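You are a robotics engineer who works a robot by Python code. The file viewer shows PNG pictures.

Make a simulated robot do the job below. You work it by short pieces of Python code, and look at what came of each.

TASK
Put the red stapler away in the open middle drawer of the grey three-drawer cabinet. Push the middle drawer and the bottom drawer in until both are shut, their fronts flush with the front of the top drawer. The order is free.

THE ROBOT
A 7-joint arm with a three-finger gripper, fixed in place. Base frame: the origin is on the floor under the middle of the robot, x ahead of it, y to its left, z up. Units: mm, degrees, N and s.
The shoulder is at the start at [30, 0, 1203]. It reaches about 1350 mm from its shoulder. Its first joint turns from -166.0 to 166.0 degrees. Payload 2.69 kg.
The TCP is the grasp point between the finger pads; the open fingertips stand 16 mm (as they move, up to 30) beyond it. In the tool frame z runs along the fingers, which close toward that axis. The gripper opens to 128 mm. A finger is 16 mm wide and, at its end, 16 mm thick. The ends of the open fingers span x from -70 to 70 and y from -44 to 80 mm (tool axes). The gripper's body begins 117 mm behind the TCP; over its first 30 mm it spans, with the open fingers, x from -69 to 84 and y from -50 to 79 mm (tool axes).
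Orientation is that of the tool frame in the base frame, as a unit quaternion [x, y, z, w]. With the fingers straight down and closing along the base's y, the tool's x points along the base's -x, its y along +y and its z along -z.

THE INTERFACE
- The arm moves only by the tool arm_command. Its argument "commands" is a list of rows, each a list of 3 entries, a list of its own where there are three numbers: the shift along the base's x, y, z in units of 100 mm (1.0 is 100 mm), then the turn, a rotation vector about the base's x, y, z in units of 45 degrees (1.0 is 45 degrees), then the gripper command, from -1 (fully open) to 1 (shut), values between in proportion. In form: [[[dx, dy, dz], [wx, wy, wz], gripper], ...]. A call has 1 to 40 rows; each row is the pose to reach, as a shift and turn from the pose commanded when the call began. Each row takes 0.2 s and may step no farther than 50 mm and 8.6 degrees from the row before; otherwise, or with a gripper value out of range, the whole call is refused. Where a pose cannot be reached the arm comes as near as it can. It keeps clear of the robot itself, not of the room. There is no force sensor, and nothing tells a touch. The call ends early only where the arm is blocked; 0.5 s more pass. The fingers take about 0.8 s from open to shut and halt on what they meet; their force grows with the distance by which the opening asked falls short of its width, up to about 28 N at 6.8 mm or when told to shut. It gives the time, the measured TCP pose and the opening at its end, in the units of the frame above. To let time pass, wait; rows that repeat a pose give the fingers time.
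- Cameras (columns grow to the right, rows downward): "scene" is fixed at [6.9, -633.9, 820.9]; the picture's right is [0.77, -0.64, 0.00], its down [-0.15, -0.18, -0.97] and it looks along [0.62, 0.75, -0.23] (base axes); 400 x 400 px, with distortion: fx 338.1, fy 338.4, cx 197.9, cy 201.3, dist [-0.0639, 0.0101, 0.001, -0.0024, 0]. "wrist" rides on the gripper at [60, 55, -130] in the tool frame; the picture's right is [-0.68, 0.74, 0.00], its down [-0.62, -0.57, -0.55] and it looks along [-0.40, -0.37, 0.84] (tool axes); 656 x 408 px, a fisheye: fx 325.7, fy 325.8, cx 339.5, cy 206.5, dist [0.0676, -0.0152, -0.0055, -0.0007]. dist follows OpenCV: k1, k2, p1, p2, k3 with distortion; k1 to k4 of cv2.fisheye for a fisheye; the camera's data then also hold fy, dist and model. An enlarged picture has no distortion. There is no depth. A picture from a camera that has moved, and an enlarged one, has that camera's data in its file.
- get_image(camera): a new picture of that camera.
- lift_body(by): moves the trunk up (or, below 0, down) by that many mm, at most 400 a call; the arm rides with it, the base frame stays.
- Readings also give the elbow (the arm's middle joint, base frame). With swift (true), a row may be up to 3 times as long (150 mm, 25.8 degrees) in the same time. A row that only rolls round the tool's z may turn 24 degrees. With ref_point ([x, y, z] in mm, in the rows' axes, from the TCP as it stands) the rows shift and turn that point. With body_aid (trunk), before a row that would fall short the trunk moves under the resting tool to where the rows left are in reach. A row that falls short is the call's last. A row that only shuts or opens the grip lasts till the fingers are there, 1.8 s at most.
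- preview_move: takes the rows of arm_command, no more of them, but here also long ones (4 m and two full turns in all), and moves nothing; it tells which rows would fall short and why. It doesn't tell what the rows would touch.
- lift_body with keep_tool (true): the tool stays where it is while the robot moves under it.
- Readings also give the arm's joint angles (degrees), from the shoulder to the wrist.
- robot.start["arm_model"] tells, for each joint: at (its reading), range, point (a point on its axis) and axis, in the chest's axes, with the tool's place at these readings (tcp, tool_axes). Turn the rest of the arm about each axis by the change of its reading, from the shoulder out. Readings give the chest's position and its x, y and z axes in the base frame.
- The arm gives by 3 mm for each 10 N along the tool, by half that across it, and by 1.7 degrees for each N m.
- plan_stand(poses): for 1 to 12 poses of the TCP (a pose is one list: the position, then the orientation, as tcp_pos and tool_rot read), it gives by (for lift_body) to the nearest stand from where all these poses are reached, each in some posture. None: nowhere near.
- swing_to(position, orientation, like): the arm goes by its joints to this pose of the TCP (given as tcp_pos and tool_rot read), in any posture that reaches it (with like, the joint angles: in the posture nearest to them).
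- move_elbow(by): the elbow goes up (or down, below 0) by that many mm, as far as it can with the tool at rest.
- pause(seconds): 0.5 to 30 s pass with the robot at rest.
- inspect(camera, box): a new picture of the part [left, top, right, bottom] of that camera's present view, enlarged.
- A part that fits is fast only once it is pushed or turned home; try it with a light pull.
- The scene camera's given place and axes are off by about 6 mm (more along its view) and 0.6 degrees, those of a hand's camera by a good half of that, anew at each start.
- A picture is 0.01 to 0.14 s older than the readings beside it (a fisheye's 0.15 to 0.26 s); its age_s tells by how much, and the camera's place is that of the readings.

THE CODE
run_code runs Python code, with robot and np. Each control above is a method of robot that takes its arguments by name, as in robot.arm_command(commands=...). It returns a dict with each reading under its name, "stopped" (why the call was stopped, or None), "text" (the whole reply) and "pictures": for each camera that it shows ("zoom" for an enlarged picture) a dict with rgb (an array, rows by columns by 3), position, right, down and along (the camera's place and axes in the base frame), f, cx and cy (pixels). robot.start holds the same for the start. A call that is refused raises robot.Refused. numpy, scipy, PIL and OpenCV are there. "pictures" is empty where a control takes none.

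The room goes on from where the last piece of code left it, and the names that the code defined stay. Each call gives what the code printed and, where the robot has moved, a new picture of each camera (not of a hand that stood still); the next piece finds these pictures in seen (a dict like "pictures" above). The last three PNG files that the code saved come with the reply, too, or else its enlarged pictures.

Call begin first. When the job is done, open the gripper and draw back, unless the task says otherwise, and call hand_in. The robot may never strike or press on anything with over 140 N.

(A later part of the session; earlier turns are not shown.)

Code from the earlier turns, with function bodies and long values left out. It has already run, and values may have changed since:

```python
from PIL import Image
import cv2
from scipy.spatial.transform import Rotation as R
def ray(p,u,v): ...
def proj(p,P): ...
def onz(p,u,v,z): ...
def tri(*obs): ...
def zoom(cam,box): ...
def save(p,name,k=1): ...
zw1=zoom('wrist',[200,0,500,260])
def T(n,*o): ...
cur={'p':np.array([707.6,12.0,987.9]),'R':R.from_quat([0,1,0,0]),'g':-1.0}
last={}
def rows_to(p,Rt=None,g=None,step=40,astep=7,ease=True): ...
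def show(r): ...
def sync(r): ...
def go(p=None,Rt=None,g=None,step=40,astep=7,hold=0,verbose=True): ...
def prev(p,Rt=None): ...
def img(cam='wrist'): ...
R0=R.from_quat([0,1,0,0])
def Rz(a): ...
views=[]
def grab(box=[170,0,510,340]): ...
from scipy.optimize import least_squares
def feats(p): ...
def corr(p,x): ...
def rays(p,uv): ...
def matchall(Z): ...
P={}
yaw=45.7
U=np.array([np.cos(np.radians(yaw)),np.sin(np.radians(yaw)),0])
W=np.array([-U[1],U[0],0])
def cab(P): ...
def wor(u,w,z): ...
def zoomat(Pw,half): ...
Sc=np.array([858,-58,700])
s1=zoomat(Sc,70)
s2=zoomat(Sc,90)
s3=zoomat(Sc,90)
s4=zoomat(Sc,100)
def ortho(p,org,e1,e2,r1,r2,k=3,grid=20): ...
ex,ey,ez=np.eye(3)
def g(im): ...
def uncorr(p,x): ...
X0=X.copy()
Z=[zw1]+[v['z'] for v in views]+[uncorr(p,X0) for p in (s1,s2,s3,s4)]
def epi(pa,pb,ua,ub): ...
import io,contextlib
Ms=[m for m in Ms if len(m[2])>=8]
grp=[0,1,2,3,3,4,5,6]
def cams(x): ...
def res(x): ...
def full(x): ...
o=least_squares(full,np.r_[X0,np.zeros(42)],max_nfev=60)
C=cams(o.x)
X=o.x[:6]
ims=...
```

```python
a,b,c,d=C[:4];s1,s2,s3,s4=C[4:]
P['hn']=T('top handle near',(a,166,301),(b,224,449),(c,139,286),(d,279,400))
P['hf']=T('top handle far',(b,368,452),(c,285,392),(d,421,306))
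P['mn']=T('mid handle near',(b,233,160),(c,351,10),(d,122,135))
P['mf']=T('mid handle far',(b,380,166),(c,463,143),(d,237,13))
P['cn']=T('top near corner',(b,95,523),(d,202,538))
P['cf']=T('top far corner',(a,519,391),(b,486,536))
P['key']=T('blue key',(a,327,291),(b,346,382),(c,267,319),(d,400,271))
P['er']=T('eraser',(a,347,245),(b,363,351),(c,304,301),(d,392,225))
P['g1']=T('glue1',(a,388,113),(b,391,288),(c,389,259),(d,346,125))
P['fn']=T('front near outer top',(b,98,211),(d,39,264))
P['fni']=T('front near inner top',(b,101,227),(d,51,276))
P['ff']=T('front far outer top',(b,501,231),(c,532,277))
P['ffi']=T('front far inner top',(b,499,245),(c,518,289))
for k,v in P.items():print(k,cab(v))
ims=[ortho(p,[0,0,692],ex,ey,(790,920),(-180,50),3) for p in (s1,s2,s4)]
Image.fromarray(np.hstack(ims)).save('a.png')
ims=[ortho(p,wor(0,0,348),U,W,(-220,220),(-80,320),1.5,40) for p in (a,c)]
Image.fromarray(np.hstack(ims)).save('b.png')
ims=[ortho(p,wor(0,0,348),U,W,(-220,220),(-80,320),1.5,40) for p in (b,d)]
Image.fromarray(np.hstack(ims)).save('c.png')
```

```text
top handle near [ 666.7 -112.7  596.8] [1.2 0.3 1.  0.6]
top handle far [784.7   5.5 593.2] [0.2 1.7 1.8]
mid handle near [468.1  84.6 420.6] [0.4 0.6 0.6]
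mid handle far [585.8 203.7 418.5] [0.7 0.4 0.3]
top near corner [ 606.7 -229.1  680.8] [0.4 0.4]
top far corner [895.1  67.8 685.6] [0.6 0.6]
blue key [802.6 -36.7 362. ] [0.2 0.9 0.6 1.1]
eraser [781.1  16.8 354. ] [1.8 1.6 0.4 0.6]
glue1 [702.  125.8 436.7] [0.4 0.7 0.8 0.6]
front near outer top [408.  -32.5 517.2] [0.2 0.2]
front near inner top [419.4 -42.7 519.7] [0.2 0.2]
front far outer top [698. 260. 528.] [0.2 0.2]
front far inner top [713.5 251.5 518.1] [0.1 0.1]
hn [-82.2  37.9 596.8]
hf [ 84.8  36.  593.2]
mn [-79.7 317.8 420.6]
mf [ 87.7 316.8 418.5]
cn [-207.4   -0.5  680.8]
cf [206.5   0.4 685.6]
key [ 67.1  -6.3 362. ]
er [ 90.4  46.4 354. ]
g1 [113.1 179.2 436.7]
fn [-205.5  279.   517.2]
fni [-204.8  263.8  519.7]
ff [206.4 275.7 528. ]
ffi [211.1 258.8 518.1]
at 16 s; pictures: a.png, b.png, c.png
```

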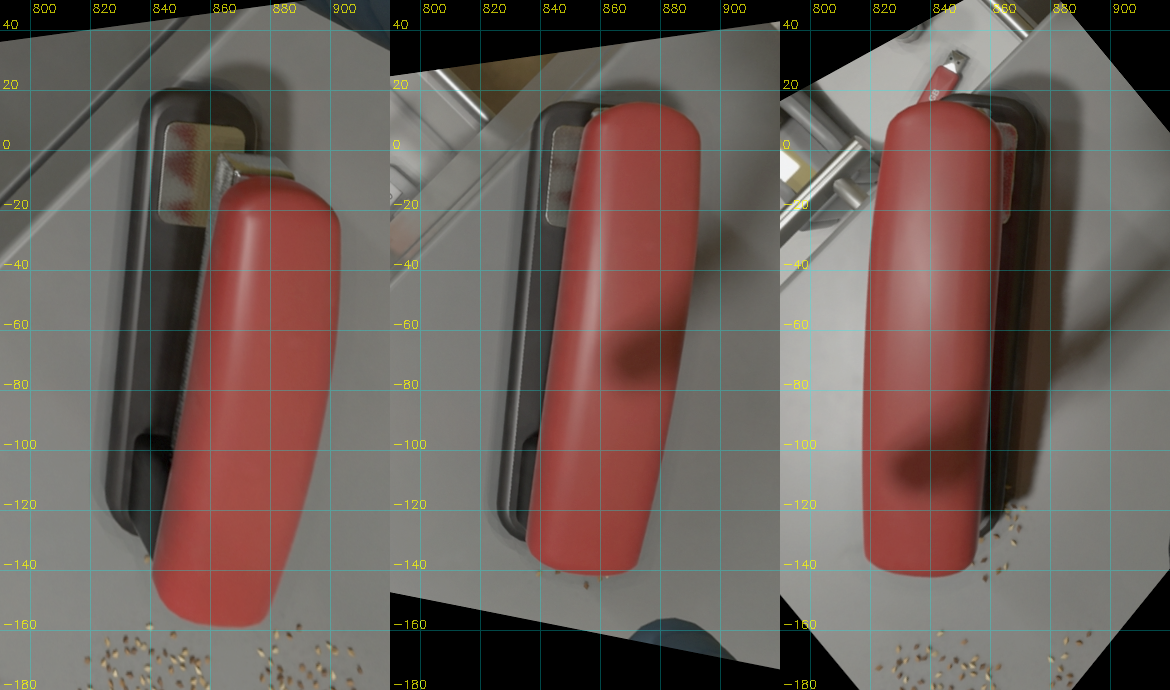

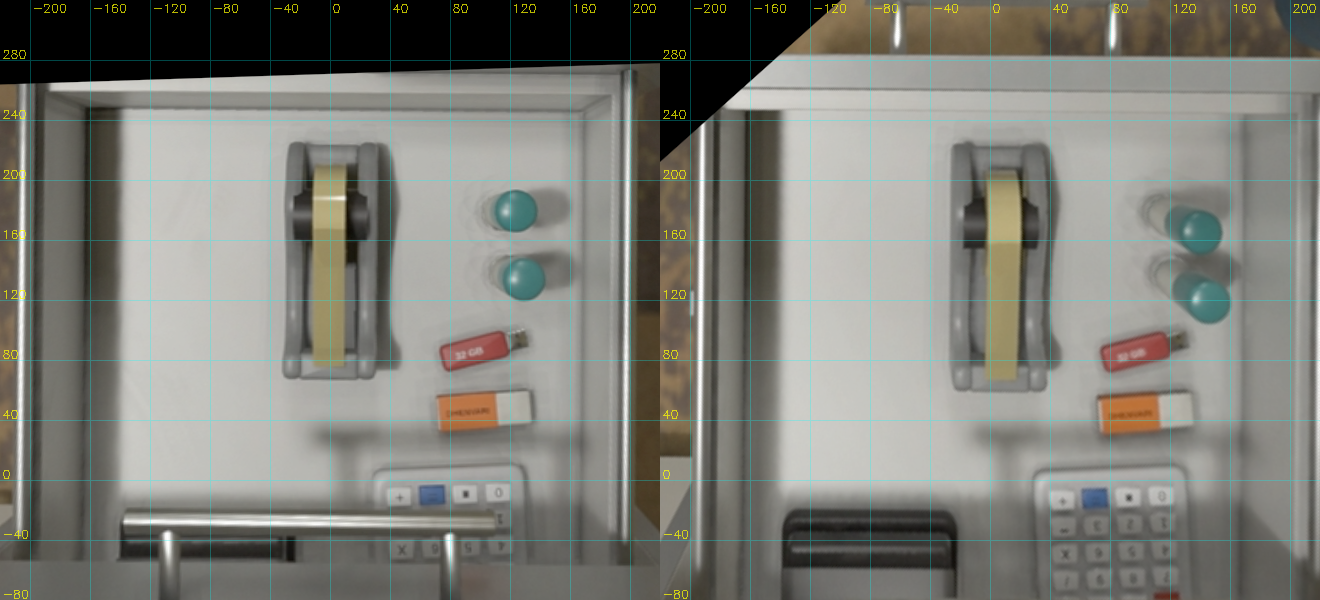

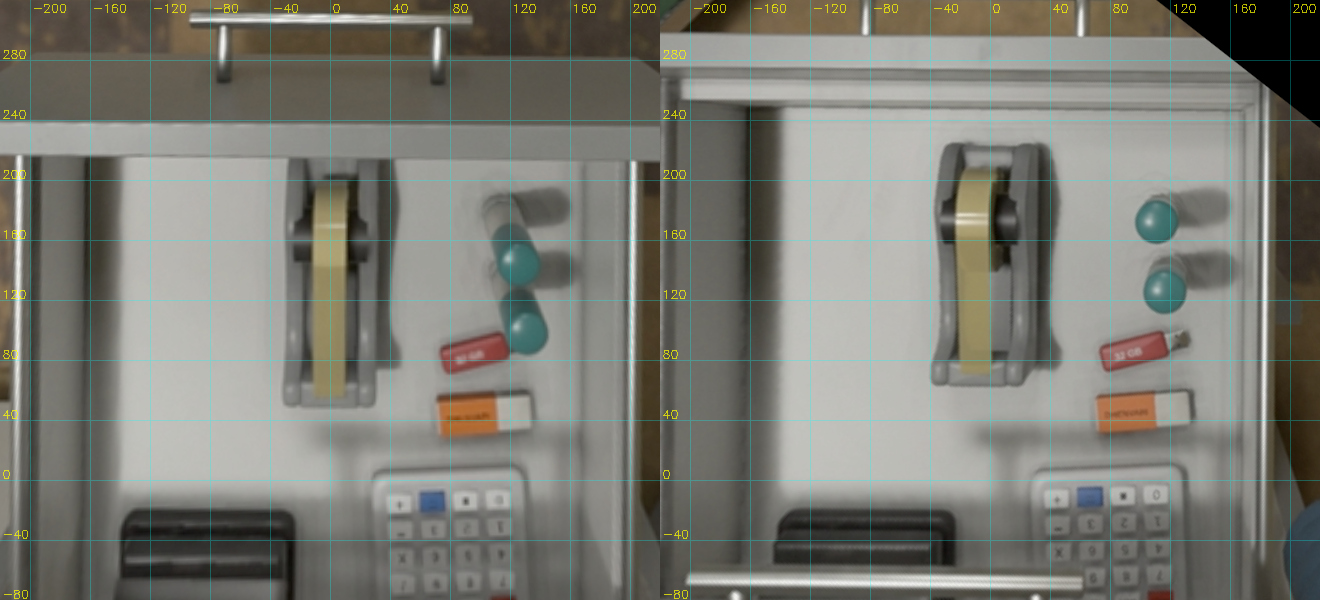

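```python
def G(gap):return 1-2*gap/128
Rg=Rz(-95.4)*R0
ty=Rg.apply([0,1,0]);tx=Rg.apply([1,0,0])
Sc=np.array([851.2,-57,0]);Pg=Sc-5*tx-9*ty;print(Pg)
Rp=Rz(yaw-90)*R0
print(robot.plan_stand(poses=[list(Pg+[0,0,720])+list(Rg.as_quat()),list(wor(-105,135,376))+list(Rp.as_quat())])['text'])
go(Pg+[0,0,775],Rg,G(112),step=25,hold=3)
z=zoom('scene',[245,85,355,195]);save(z,'a.png',2)
```

```text
[841.8 -61.1   0. ]
by: 0.0
t 17.4 tcp [840.2, -61.9, 776.5] q [0.74, 0.672, -0.001, -0.001] gap 112.0 J [4.3, 41.8, 35.3, 64.4, 0.0, 38.8, 91.3] elb [489.6, -32.3, 1425.6] stopped None
   err [-1.6 -0.8  1.5] 0.2
at 17 s; pictures: scene, wrist, a.png
```

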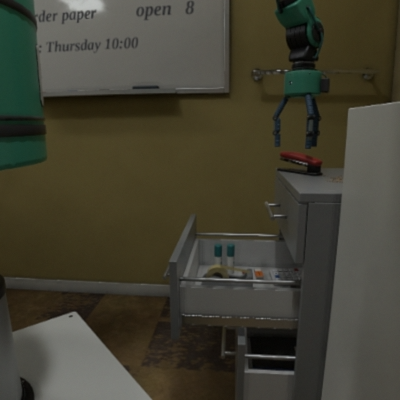

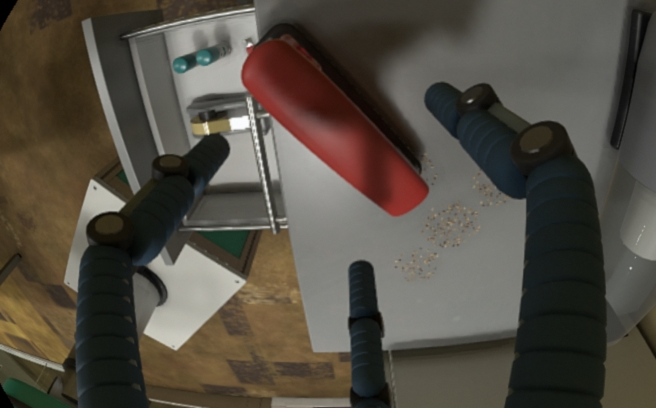

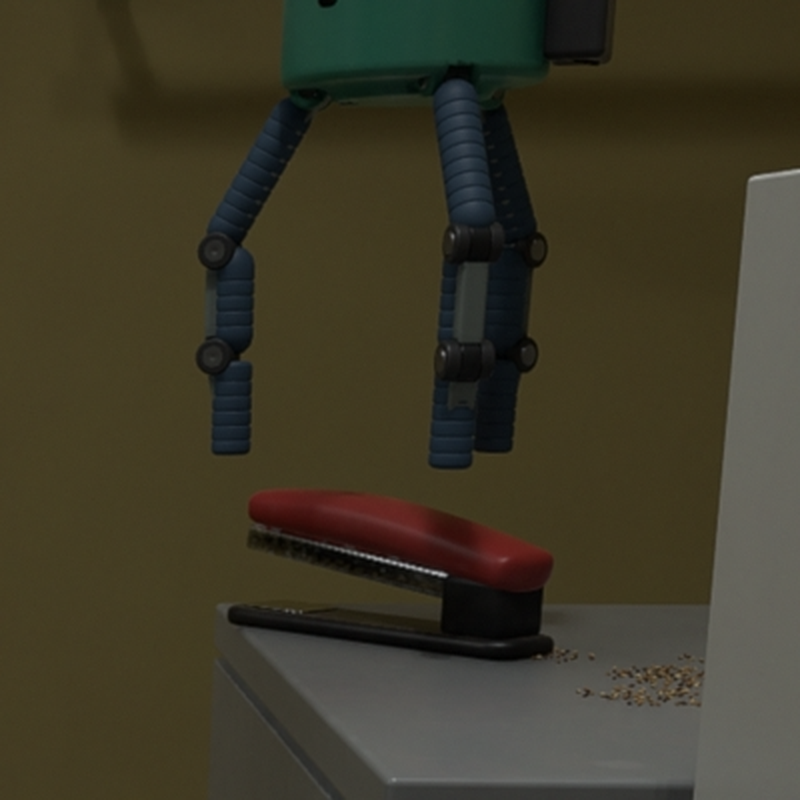

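```python
go(Pg+[1,0.5,720],step=12,hold=3)
go(g=G(80),hold=2)
z=zoom('scene',[260,120,340,200]);save(z,'a.png',2)
```

```text
t 19.1 tcp [841.4, -61.6, 719.3] q [0.74, 0.672, -0.001, -0.001] gap 112.0 J [4.4, 46.6, 35.7, 61.7, 0.0, 36.3, 91.2] elb [510.0, -36.2, 1385.4] stopped None
   err [-1.4 -1.  -0.7] 0.2
t 20.3 tcp [841.9, -61.8, 720.1] q [0.74, 0.672, -0.001, -0.001] gap 79.8 J [4.4, 46.5, 35.7, 61.7, 0.0, 36.3, 91.2] elb [510.0, -36.2, 1385.4] stopped None
   err [-0.9 -1.2  0.1] 0.2
at 20 s; pictures: scene, wrist, a.png
```

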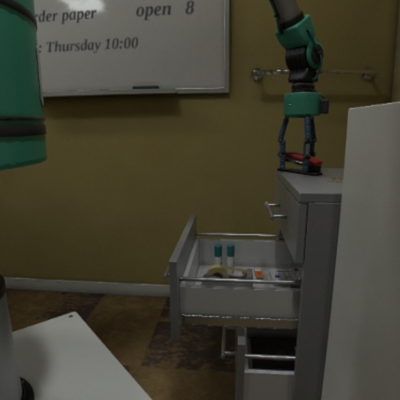

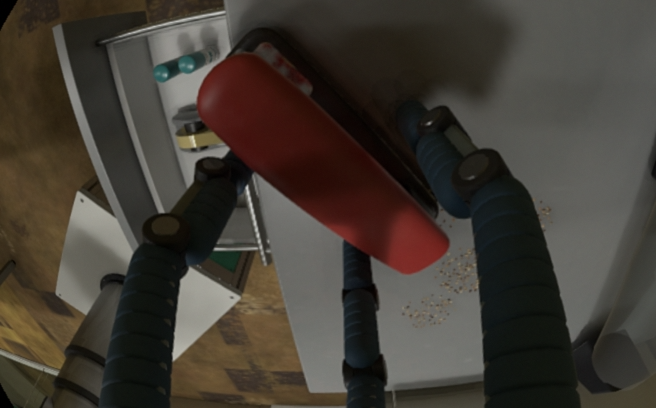

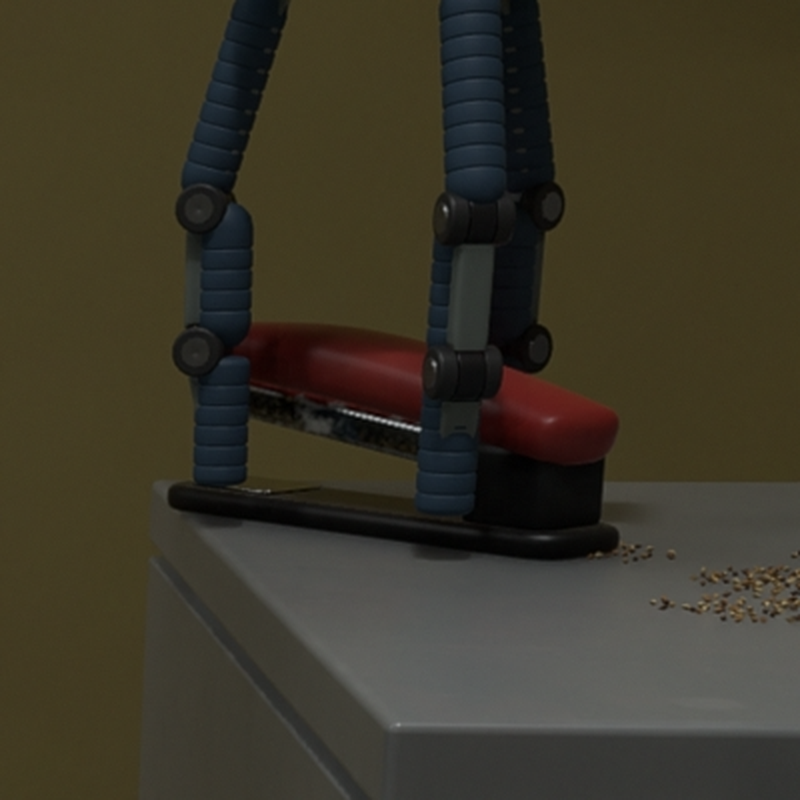

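```python
go(cur['p']+[0,0,-5],step=5,hold=2)
go(g=G(66),hold=1)
go(g=G(56),hold=1)
go(g=G(44),hold=3)
z=zoom('scene',[260,120,340,200]);save(z,'a.png',2)
```

```text
t 21.0 tcp [840.6, -60.9, 714.5] q [0.74, 0.672, -0.001, -0.001] gap 79.8 J [4.3, 47.0, 35.7, 61.5, 0.0, 36.0, 91.3] elb [509.1, -35.9, 1380.4] stopped None
   err [-2.2 -0.3 -0.5] 0.2
t 22.0 tcp [840.7, -60.9, 714.9] q [0.74, 0.672, -0.001, -0.001] gap 66.0 J [4.3, 47.0, 35.7, 61.5, 0.0, 36.1, 91.3] elb [508.6, -32.5, 1379.8] stopped None
   err [-2.1 -0.3 -0.1] 0.2
t 23.0 tcp [840.6, -60.9, 714.7] q [0.74, 0.672, -0.001, -0.001] gap 55.9 J [4.4, 47.0, 35.7, 61.5, 0.0, 36.2, 91.2] elb [508.0, -33.6, 1381.0] stopped None
   err [-2.2 -0.3 -0.3] 0.2
t 24.6 tcp [840.6, -60.8, 714.7] q [0.74, 0.672, -0.002, 0.001] gap 55.3 J [4.3, 46.8, 35.8, 61.6, -0.4, 35.7, 91.6] elb [505.6, -33.0, 1381.6] stopped None
   err [-2.2 -0.2 -0.3] 0.28
at 25 s; pictures: scene, wrist, a.png
```

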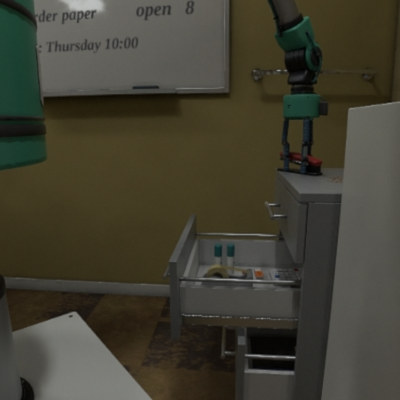

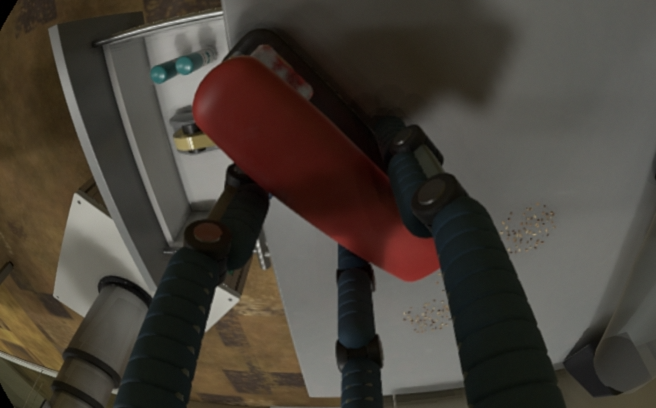

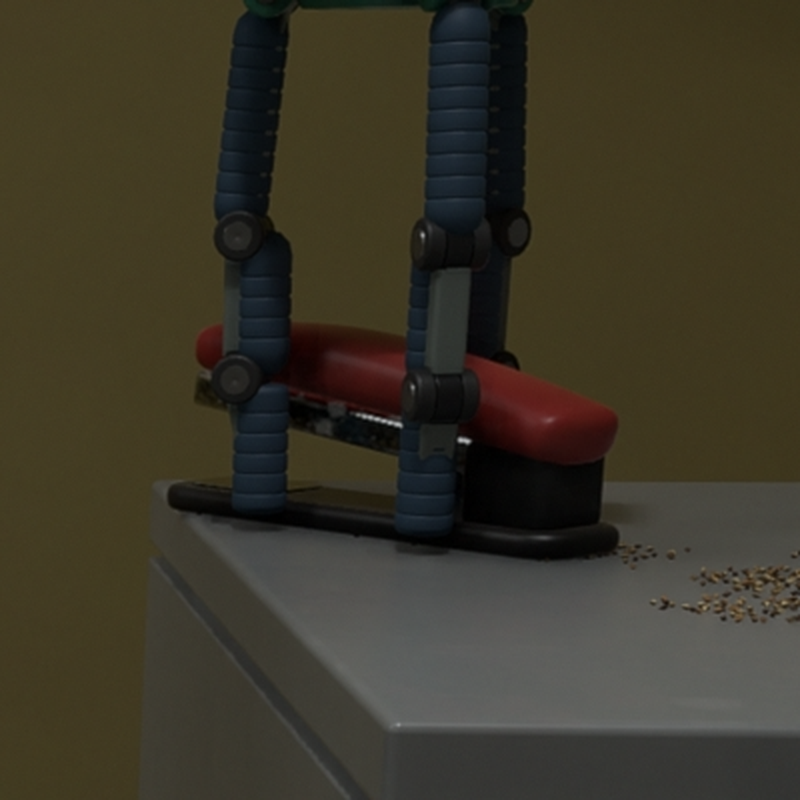

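```python
zg=714.7
go(cur['p']+[0,0,20],step=5,hold=1)
go(cur['p']+[0,0,50],step=15,hold=2)
z=zoom('scene',[250,95,350,195]);save(z,'a.png',2)
```

```text
t 30.2 tcp [841.4, -62.5, 735.2] q [0.74, 0.672, -0.003, 0.002] gap 55.3 J [4.3, 45.0, 35.7, 62.8, -0.4, 36.5, 91.6] elb [501.0, -38.1, 1397.2] stopped None
   err [-1.4 -1.9  0.2] 0.43
t 31.6 tcp [841.2, -62.3, 784.9] q [0.74, 0.672, -0.001, -0.002] gap 55.3 J [4.4, 41.1, 35.0, 64.9, 0.1, 39.1, 91.1] elb [489.5, -32.8, 1435.0] stopped None
   err [-1.6 -1.7 -0.1] 0.28
at 32 s; pictures: scene, wrist, a.png
```

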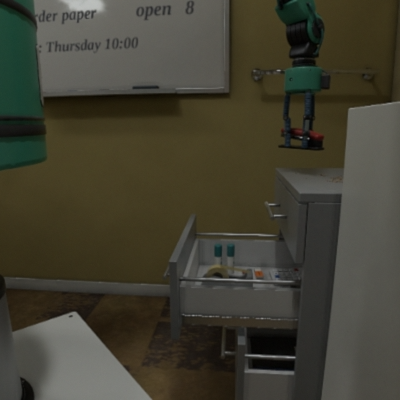

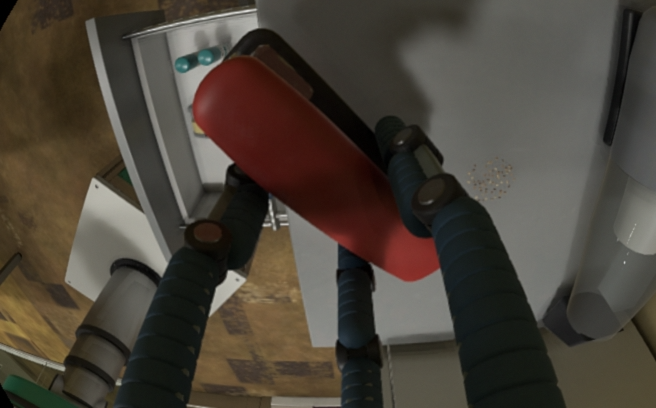

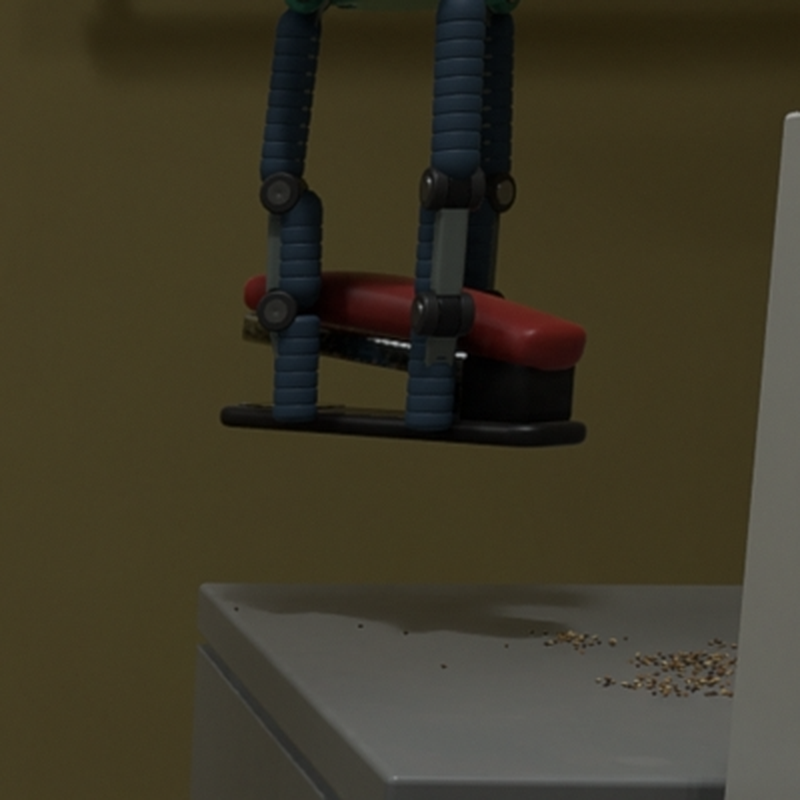

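```python
go(wor(-104,141,785),Rp,step=25,astep=5,hold=1)
prev(wor(-104,141,376))
go(wor(-104,141,580),step=25,hold=2)
z=zoom('scene',[150,130,330,310]);save(z,'a.png',2)
```

```text
t 34.3 tcp [578.2, -56.3, 785.6] q [0.378, 0.926, -0.001, -0.003] gap 55.3 J [5.9, 16.1, 49.7, 95.5, -0.3, 19.1, 38.6] elb [375.4, -33.2, 1534.1] stopped None
   err [ 0.5 -0.   0.6] 0.38
every row is in reach
t 36.6 tcp [575.8, -57.3, 581.2] q [0.377, 0.926, 0.0, 0.001] gap 55.3 J [6.0, 37.4, 54.8, 80.7, 0.4, 7.2, 37.9] elb [468.0, -47.1, 1361.7] stopped None
   err [-1.9 -1.   1.2] 0.11
at 37 s; pictures: scene, wrist, a.png
```

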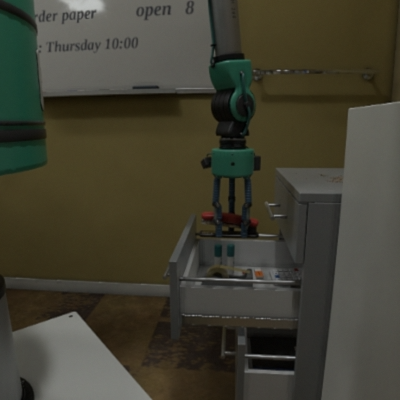

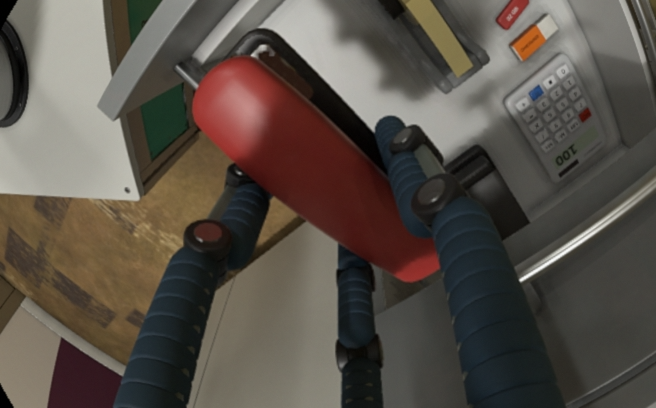

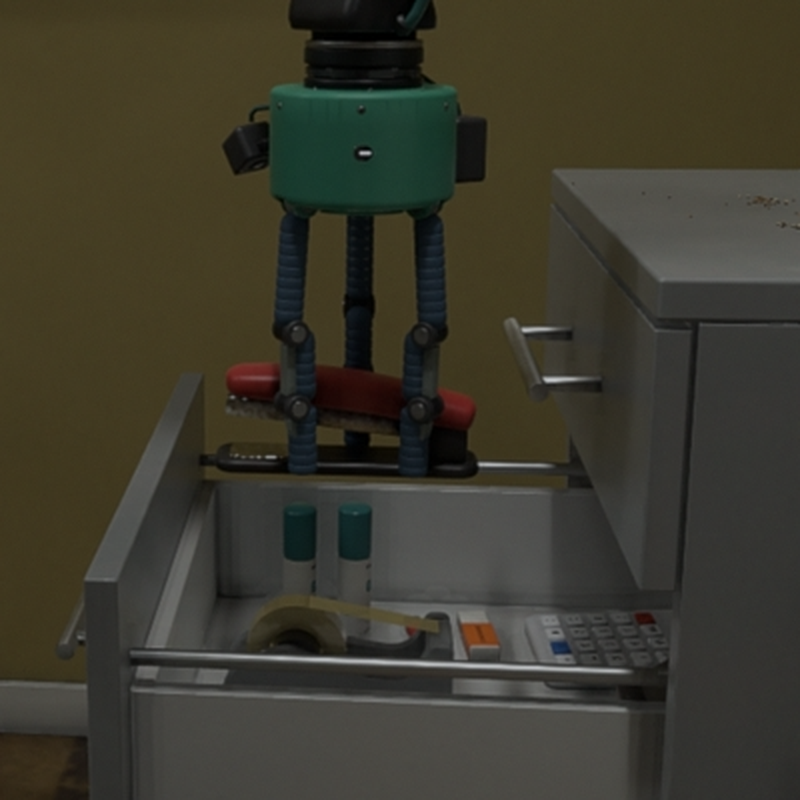

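```python
r=robot.lift_body(by=-140,keep_tool=True);show(r);sync(r)
go(wor(-104,141,480),Rp,step=20,hold=2)
v1=corr(img(),X)
go(wor(-104,141,405),Rp,step=12,hold=2)
v2=corr(img(),X)
z=zoom('scene',[160,200,320,330]);save(z,'a.png',2)
save(v1,'b.png',2);save(v2,'c.png',2)
print(cab(last['r']['tcp_pos']))
```

```text
t 39.1 tcp [576.5, -57.9, 580.9] q [0.377, 0.926, 0.0, 0.0] gap 55.3 J [6.0, 34.3, 56.4, 80.9, 0.1, 8.5, 38.2] elb [455.2, -42.7, 1358.3] stopped None
t 40.8 tcp [577.6, -55.1, 480.7] q [0.377, 0.926, 0.0, 0.0] gap 55.3 J [5.9, 46.5, 56.6, 71.7, 0.6, 5.3, 37.9] elb [486.4, -46.8, 1261.0] stopped None
   err [-0.1  1.2  0.7] 0.01
t 42.7 tcp [577.9, -56.1, 406.1] q [0.377, 0.926, 0.0, 0.0] gap 55.3 J [5.9, 56.1, 55.4, 64.4, 0.8, 4.2, 37.6] elb [495.7, -46.9, 1191.7] stopped None
   err [0.2 0.2 1.1] 0.01
[-103.7  140.9  406.1]
at 43 s; pictures: scene, wrist, a.png, b.png, c.png
```

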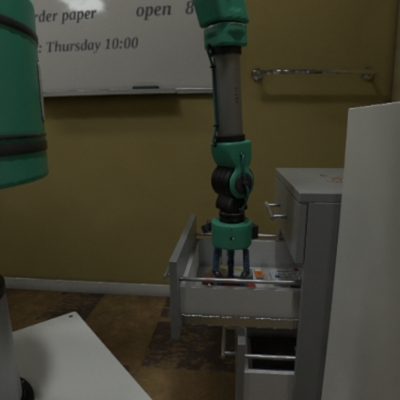

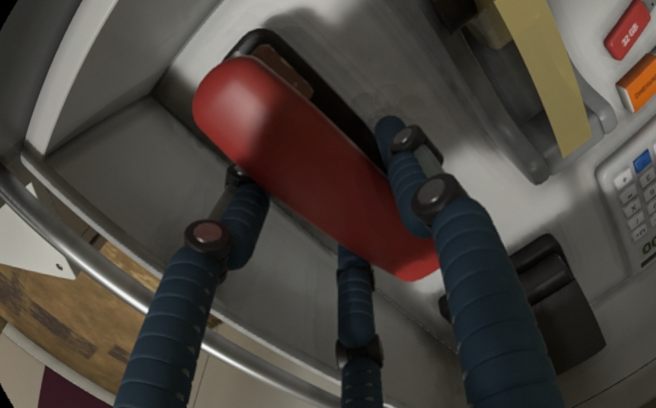

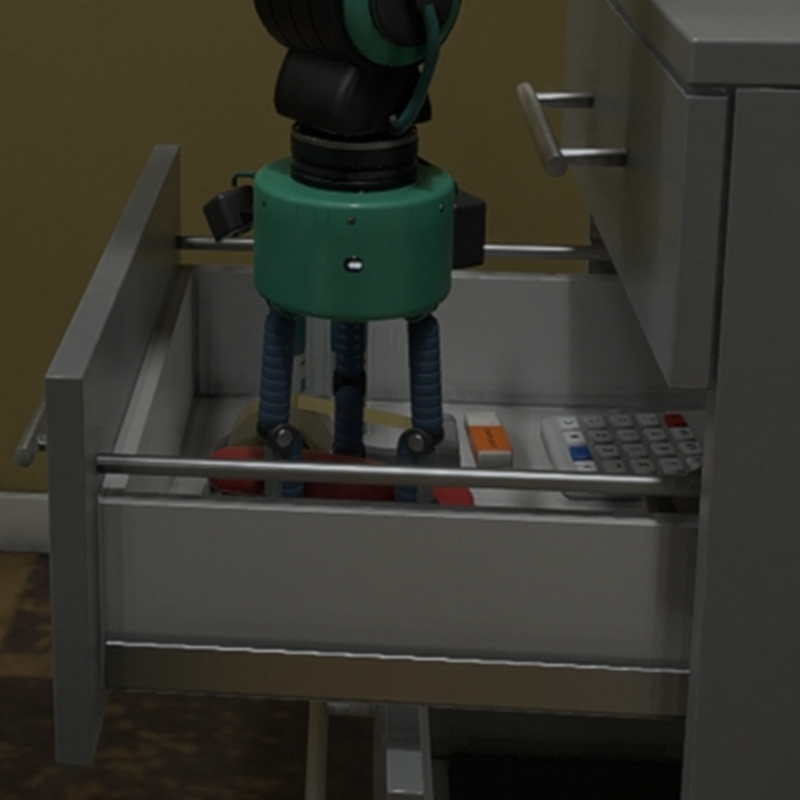

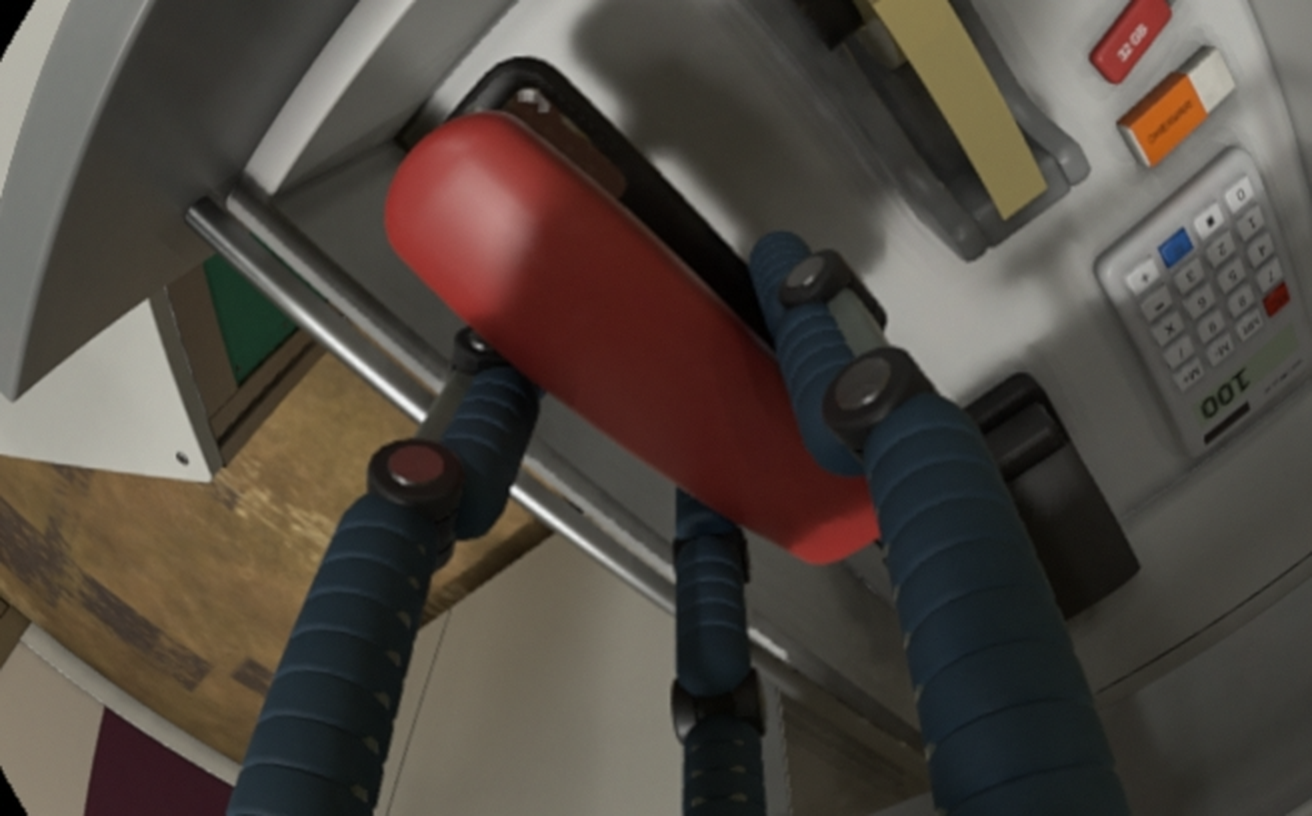

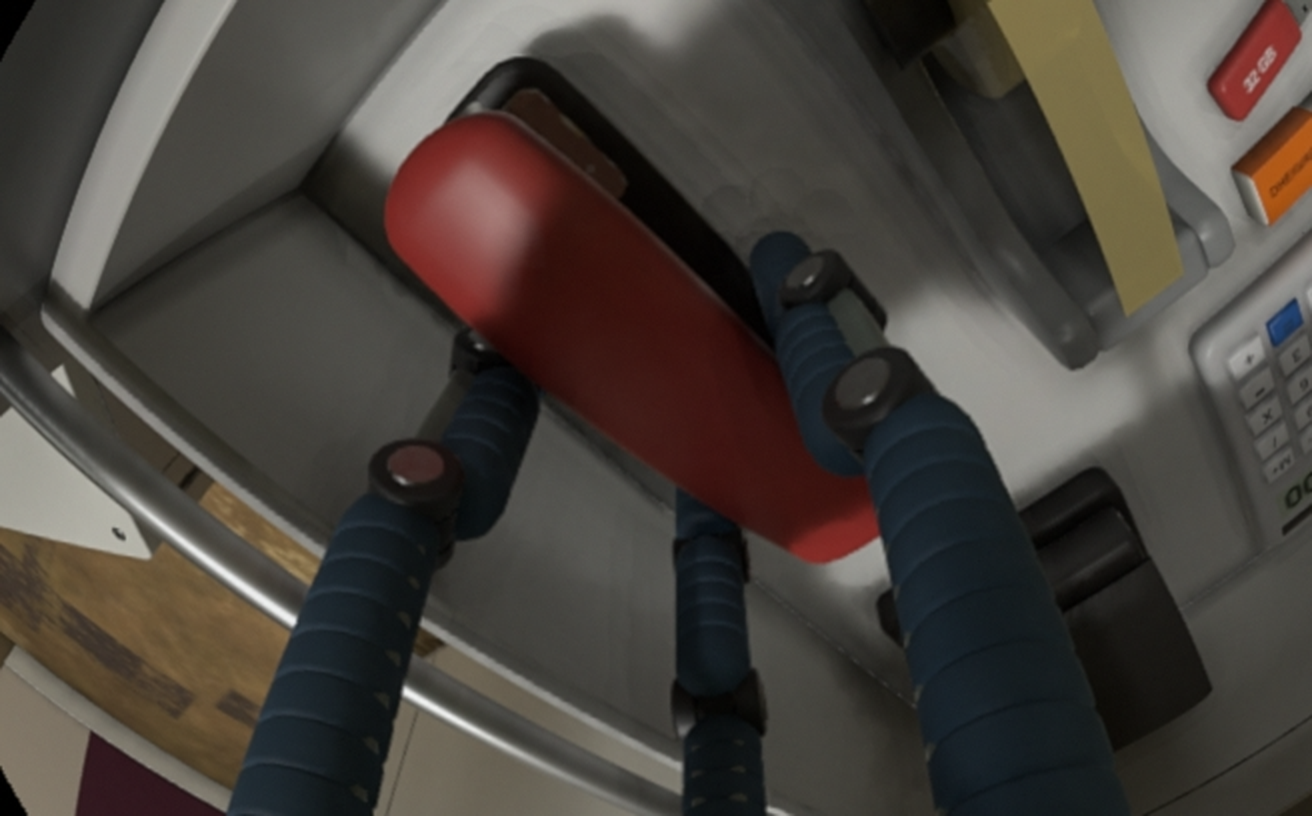

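```python
h=lambda x,y:((x+.5)/2-.5,(y+.5)/2-.5)
for n,o_ in {'corner':[(v1,*h(397,141)),(v2,*h(301,190))],'corner3':[(v1,*h(397,141)),(v2,*h(301,190)),(C[3],157,211)],'key':[(v1,*h(1175,247)),(v2,*h(1285,322))],'usb':[(v1,*h(1132,42)),(v2,*h(1259,68))],'eraser corner':[(v1,*h(1152,165)),(v2,*h(1270,224))]}.items():
    Pq,e=tri(*o_);print(n,cab(Pq),np.round(e,1))
for z in (335,340,345): print(z,cab(onz(v2,*h(301,190),z)),cab(onz(v1,*h(397,141),z)))
```

```text
corner [-157.6  247.7  362.3] [0.8 0.8]
corner3 [-127.7  239.   406.6] [10.5  3.7 13.3]
key [ 65.3  -0.9 367.7] [0.1 0.1]
usb [ 90.9  89.1 360.5] [0.4 0.4]
eraser corner [ 72.5  38.7 363.1] [0.1 0.1]
335 [-174.   255.9  335. ] [-169.6  252.2  335. ]
340 [-170.9  254.6  340. ] [-167.5  251.3  340. ]
345 [-167.9  253.2  345. ] [-165.3  250.3  345. ]
at 43 s; pictures: none, as the robot has not moved
```

```python
a,b,c,d=C[:4]
for n,o_ in {'key':[(v1,*h(1175,247)),(v2,*h(1285,322)),(a,327,291),(b,346,382),(c,267,319),(d,400,271)],
 'usb':[(v1,*h(1132,42)),(v2,*h(1259,68)),(a,352,210),(b,366,327),(c,323,281),(d,376,198)],
 'corner':[(v1,*h(397,141)),(v2,*h(301,190)),(a,121,24)]}.items():
    Pq,e=tri(*o_);print(n,cab(Pq),np.round(e,1))
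zz=corr(zoom('wrist',[100,20,220,140]),X);save(zz,'a.png')
zz2=corr(zoom('wrist',[536,0,656,120]),X);save(zz2,'b.png')
ims=[ortho(p,wor(0,0,346),U,W,(-200,140),(-40,280),1.8,20) for p in (v2,a)]
Image.fromarray(np.hstack(ims)).save('c.png')
```

```text
key [ 67.3  -5.5 363.6] [0.9 0.9 0.4 0.7 0.9 1.3]
usb [ 92.6  86.5 356.4] [0.6 1.6 2.1 1.  2.3 1. ]
corner [-151.3  244.8  374. ] [1.5 1.1 0.6]
at 43 s; pictures: a.png, b.png, c.png
```

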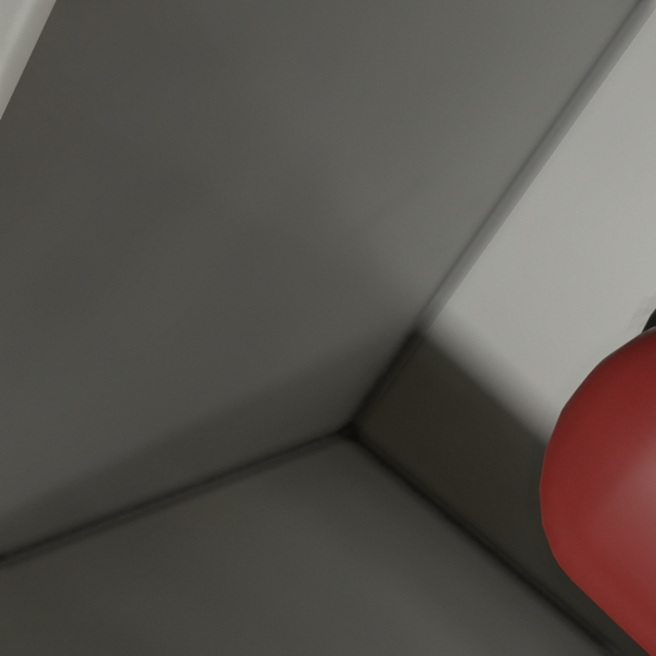

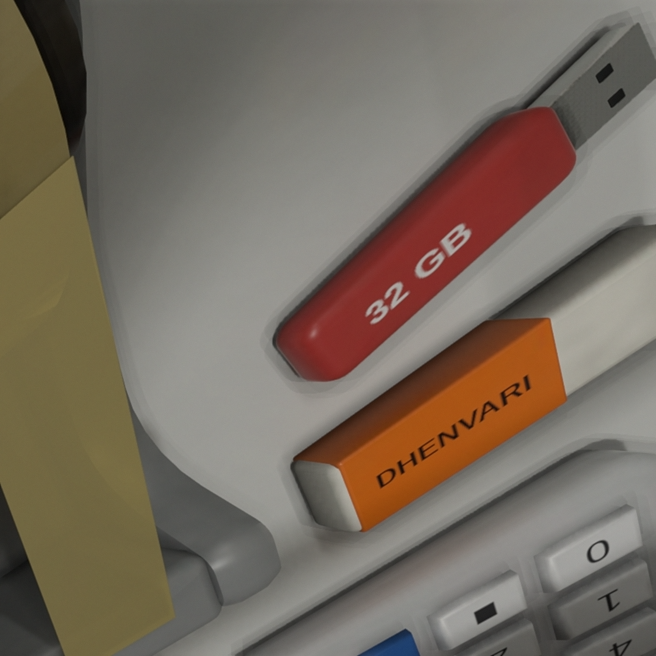

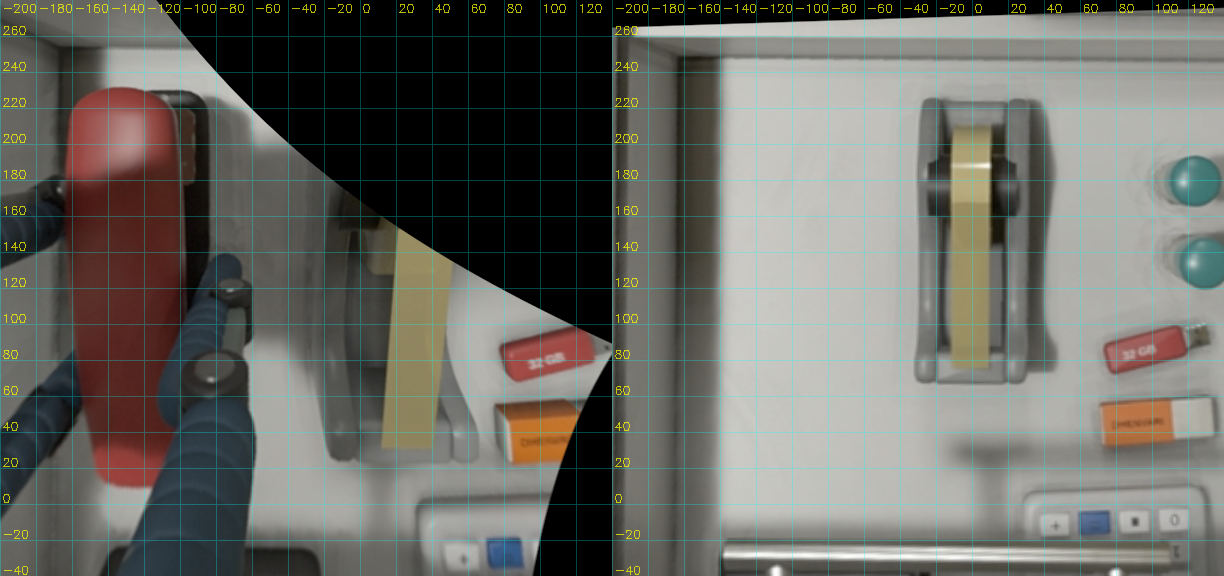

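```python
ims=[];fr=[]
for zt in (392,387,384,381):
    r=go(wor(-104,141,zt),step=4,hold=2)
    zz=zoom('wrist',[220,0,420,200]);ims.append(zz['rgb']);fr.append(img())
Image.fromarray(np.vstack([np.hstack(ims[:2]),np.hstack(ims[2:])])).point(lambda v:255*(v/255)**0.6).save('a.png')
def gg(p,b):return cv2.cvtColor(p['rgb'],cv2.COLOR_RGB2GRAY)[b[1]:b[3],b[0]:b[2]].astype(np.float32)
for i in range(1,len(fr)):
    print([np.round(cv2.phaseCorrelate(gg(fr[i-1],b_),gg(fr[i],b_),cv2.createHanningWindow((b_[2]-b_[0],b_[3]-b_[1]),cv2.CV_32F))[0],2).tolist() for b_ in ([560,120,656,260],[190,20,320,130])])
```

```text
t 44.0 tcp [577.4, -55.7, 393.1] q [0.377, 0.926, 0.0, 0.0] gap 55.3 J [5.9, 57.8, 55.0, 63.1, 0.8, 4.1, 37.6] elb [496.3, -50.4, 1177.4] stopped None
   err [-0.3  0.6  1.1] 0.01
t 44.9 tcp [577.7, -57.1, 388.7] q [0.377, 0.926, 0.0, 0.0] gap 55.3 J [5.8, 58.5, 55.0, 62.6, 0.8, 4.0, 37.7] elb [497.4, -47.7, 1173.3] stopped None
   err [ 0.  -0.8  1.7] 0.01
t 45.6 tcp [576.3, -55.8, 384.0] q [0.377, 0.926, 0.0, 0.0] gap 55.3 J [5.9, 58.9, 54.9, 62.3, 0.7, 4.0, 37.8] elb [503.0, -48.3, 1166.6] stopped None
   err [-1.4  0.5  0. ] 0.01
t 46.3 tcp [576.8, -57.2, 382.1] q [0.377, 0.926, 0.0, 0.001] gap 55.3 J [5.9, 59.2, 54.8, 62.1, 0.4, 3.9, 38.0] elb [497.9, -48.7, 1167.7] stopped None
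   err [-0.9 -0.9  1.1] 0.11
[[4.77, 4.47], [0.53, 0.12]]
[[2.84, 0.16], [0.47, 0.0]]
[[2.06, 2.36], [0.53, -0.04]]
at 46 s; pictures: scene, wrist, a.png
```

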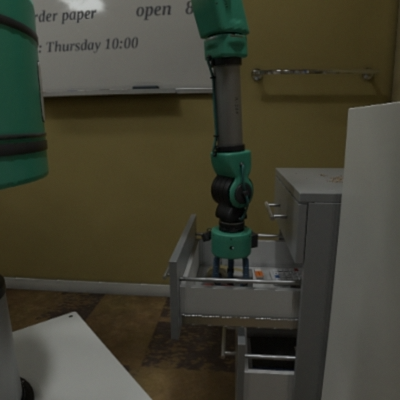

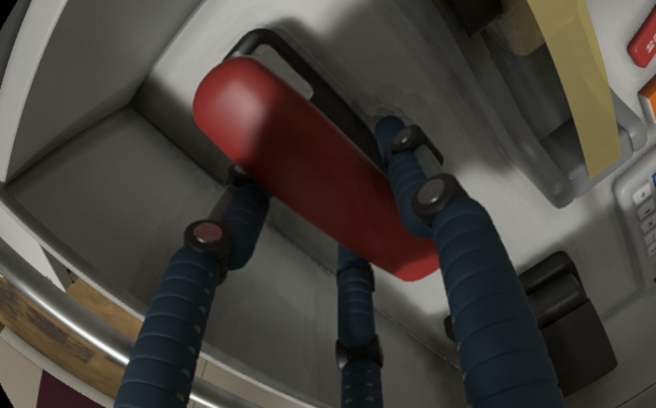

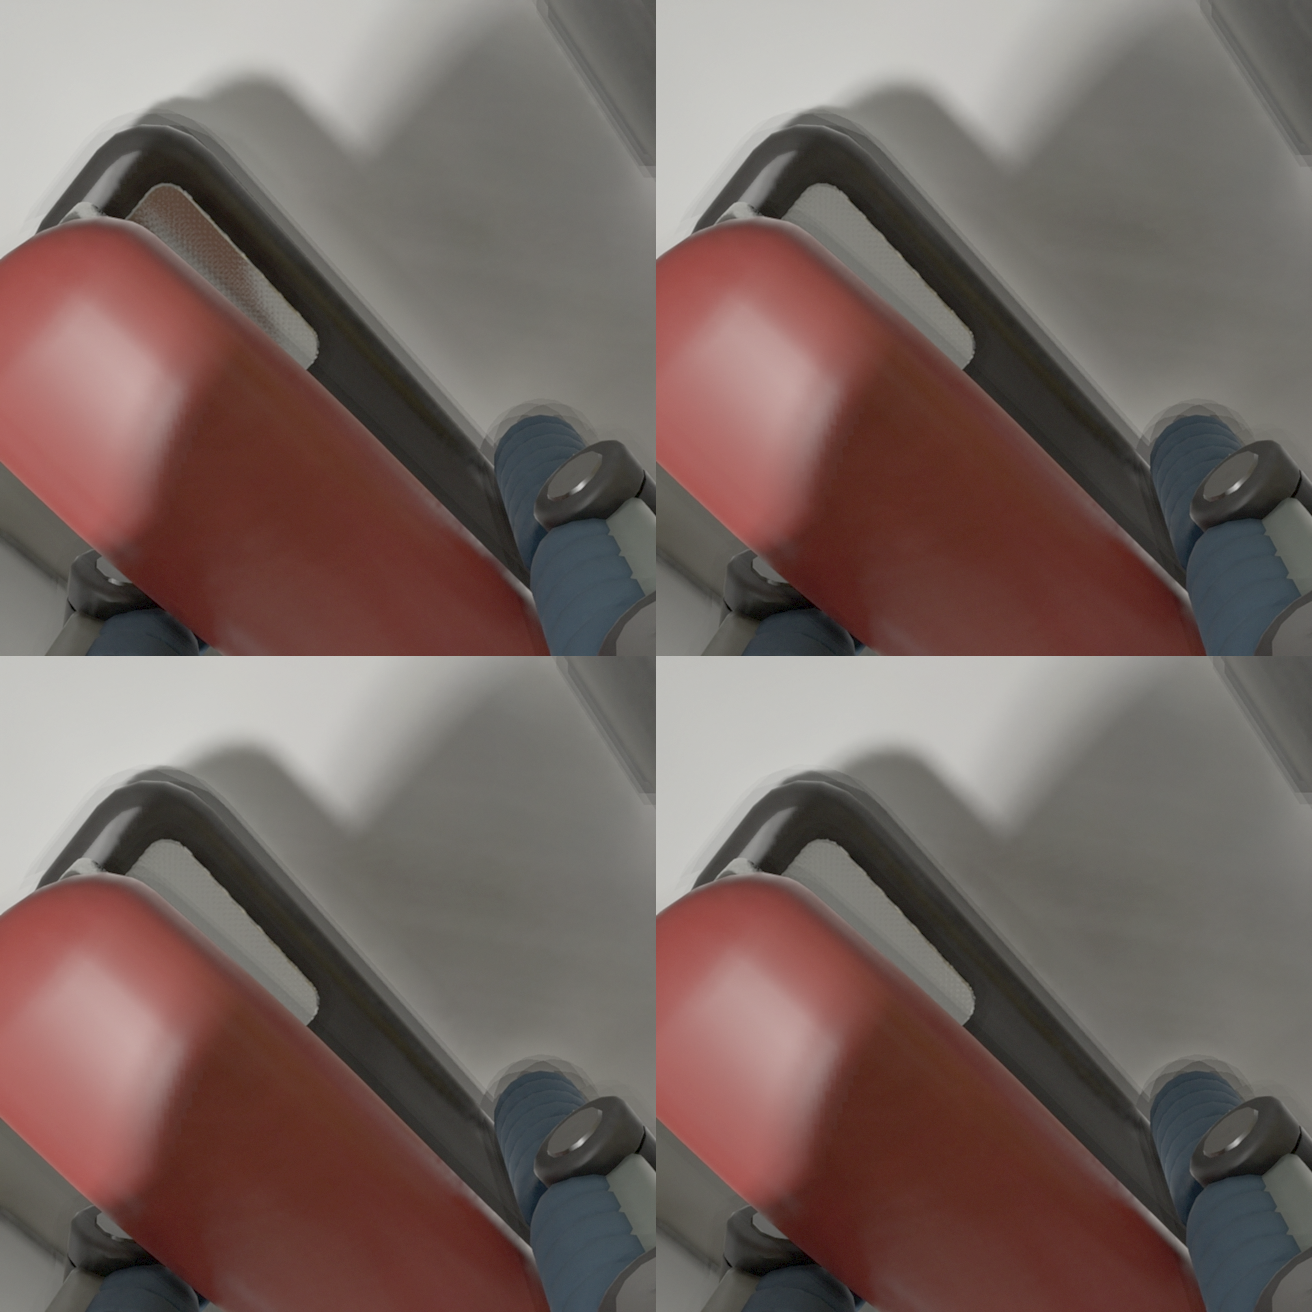

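```python
ims=ims[-1:];fr=fr[-1:]
for zt in (378,375):
    r=go(wor(-104,141,zt),step=3,hold=2)
    zz=zoom('wrist',[220,0,420,200]);ims.append(zz['rgb']);fr.append(img())
    if r['tcp_pos'][2]-zt>2.5:break
Image.fromarray(np.hstack(ims)).point(lambda v:255*(v/255)**0.6).save('a.png')
for i in range(1,len(fr)):
    print([np.round(cv2.phaseCorrelate(gg(fr[i-1],b_),gg(fr[i],b_),cv2.createHanningWindow((b_[2]-b_[0],b_[3]-b_[1]),cv2.CV_32F))[0],2).tolist() for b_ in ([560,120,656,260],[190,20,320,130])])
```

```text
t 47.0 tcp [577.0, -57.3, 381.8] q [0.376, 0.926, -0.001, 0.001] gap 55.3 J [5.8, 59.3, 54.7, 62.2, -1.7, 3.7, 40.2] elb [497.9, -48.7, 1167.7] stopped None
   err [-0.7 -1.   3.8] 0.19
[[-0.36, 0.14], [0.5, -0.07]]
at 47 s; pictures: scene, wrist, a.png
```

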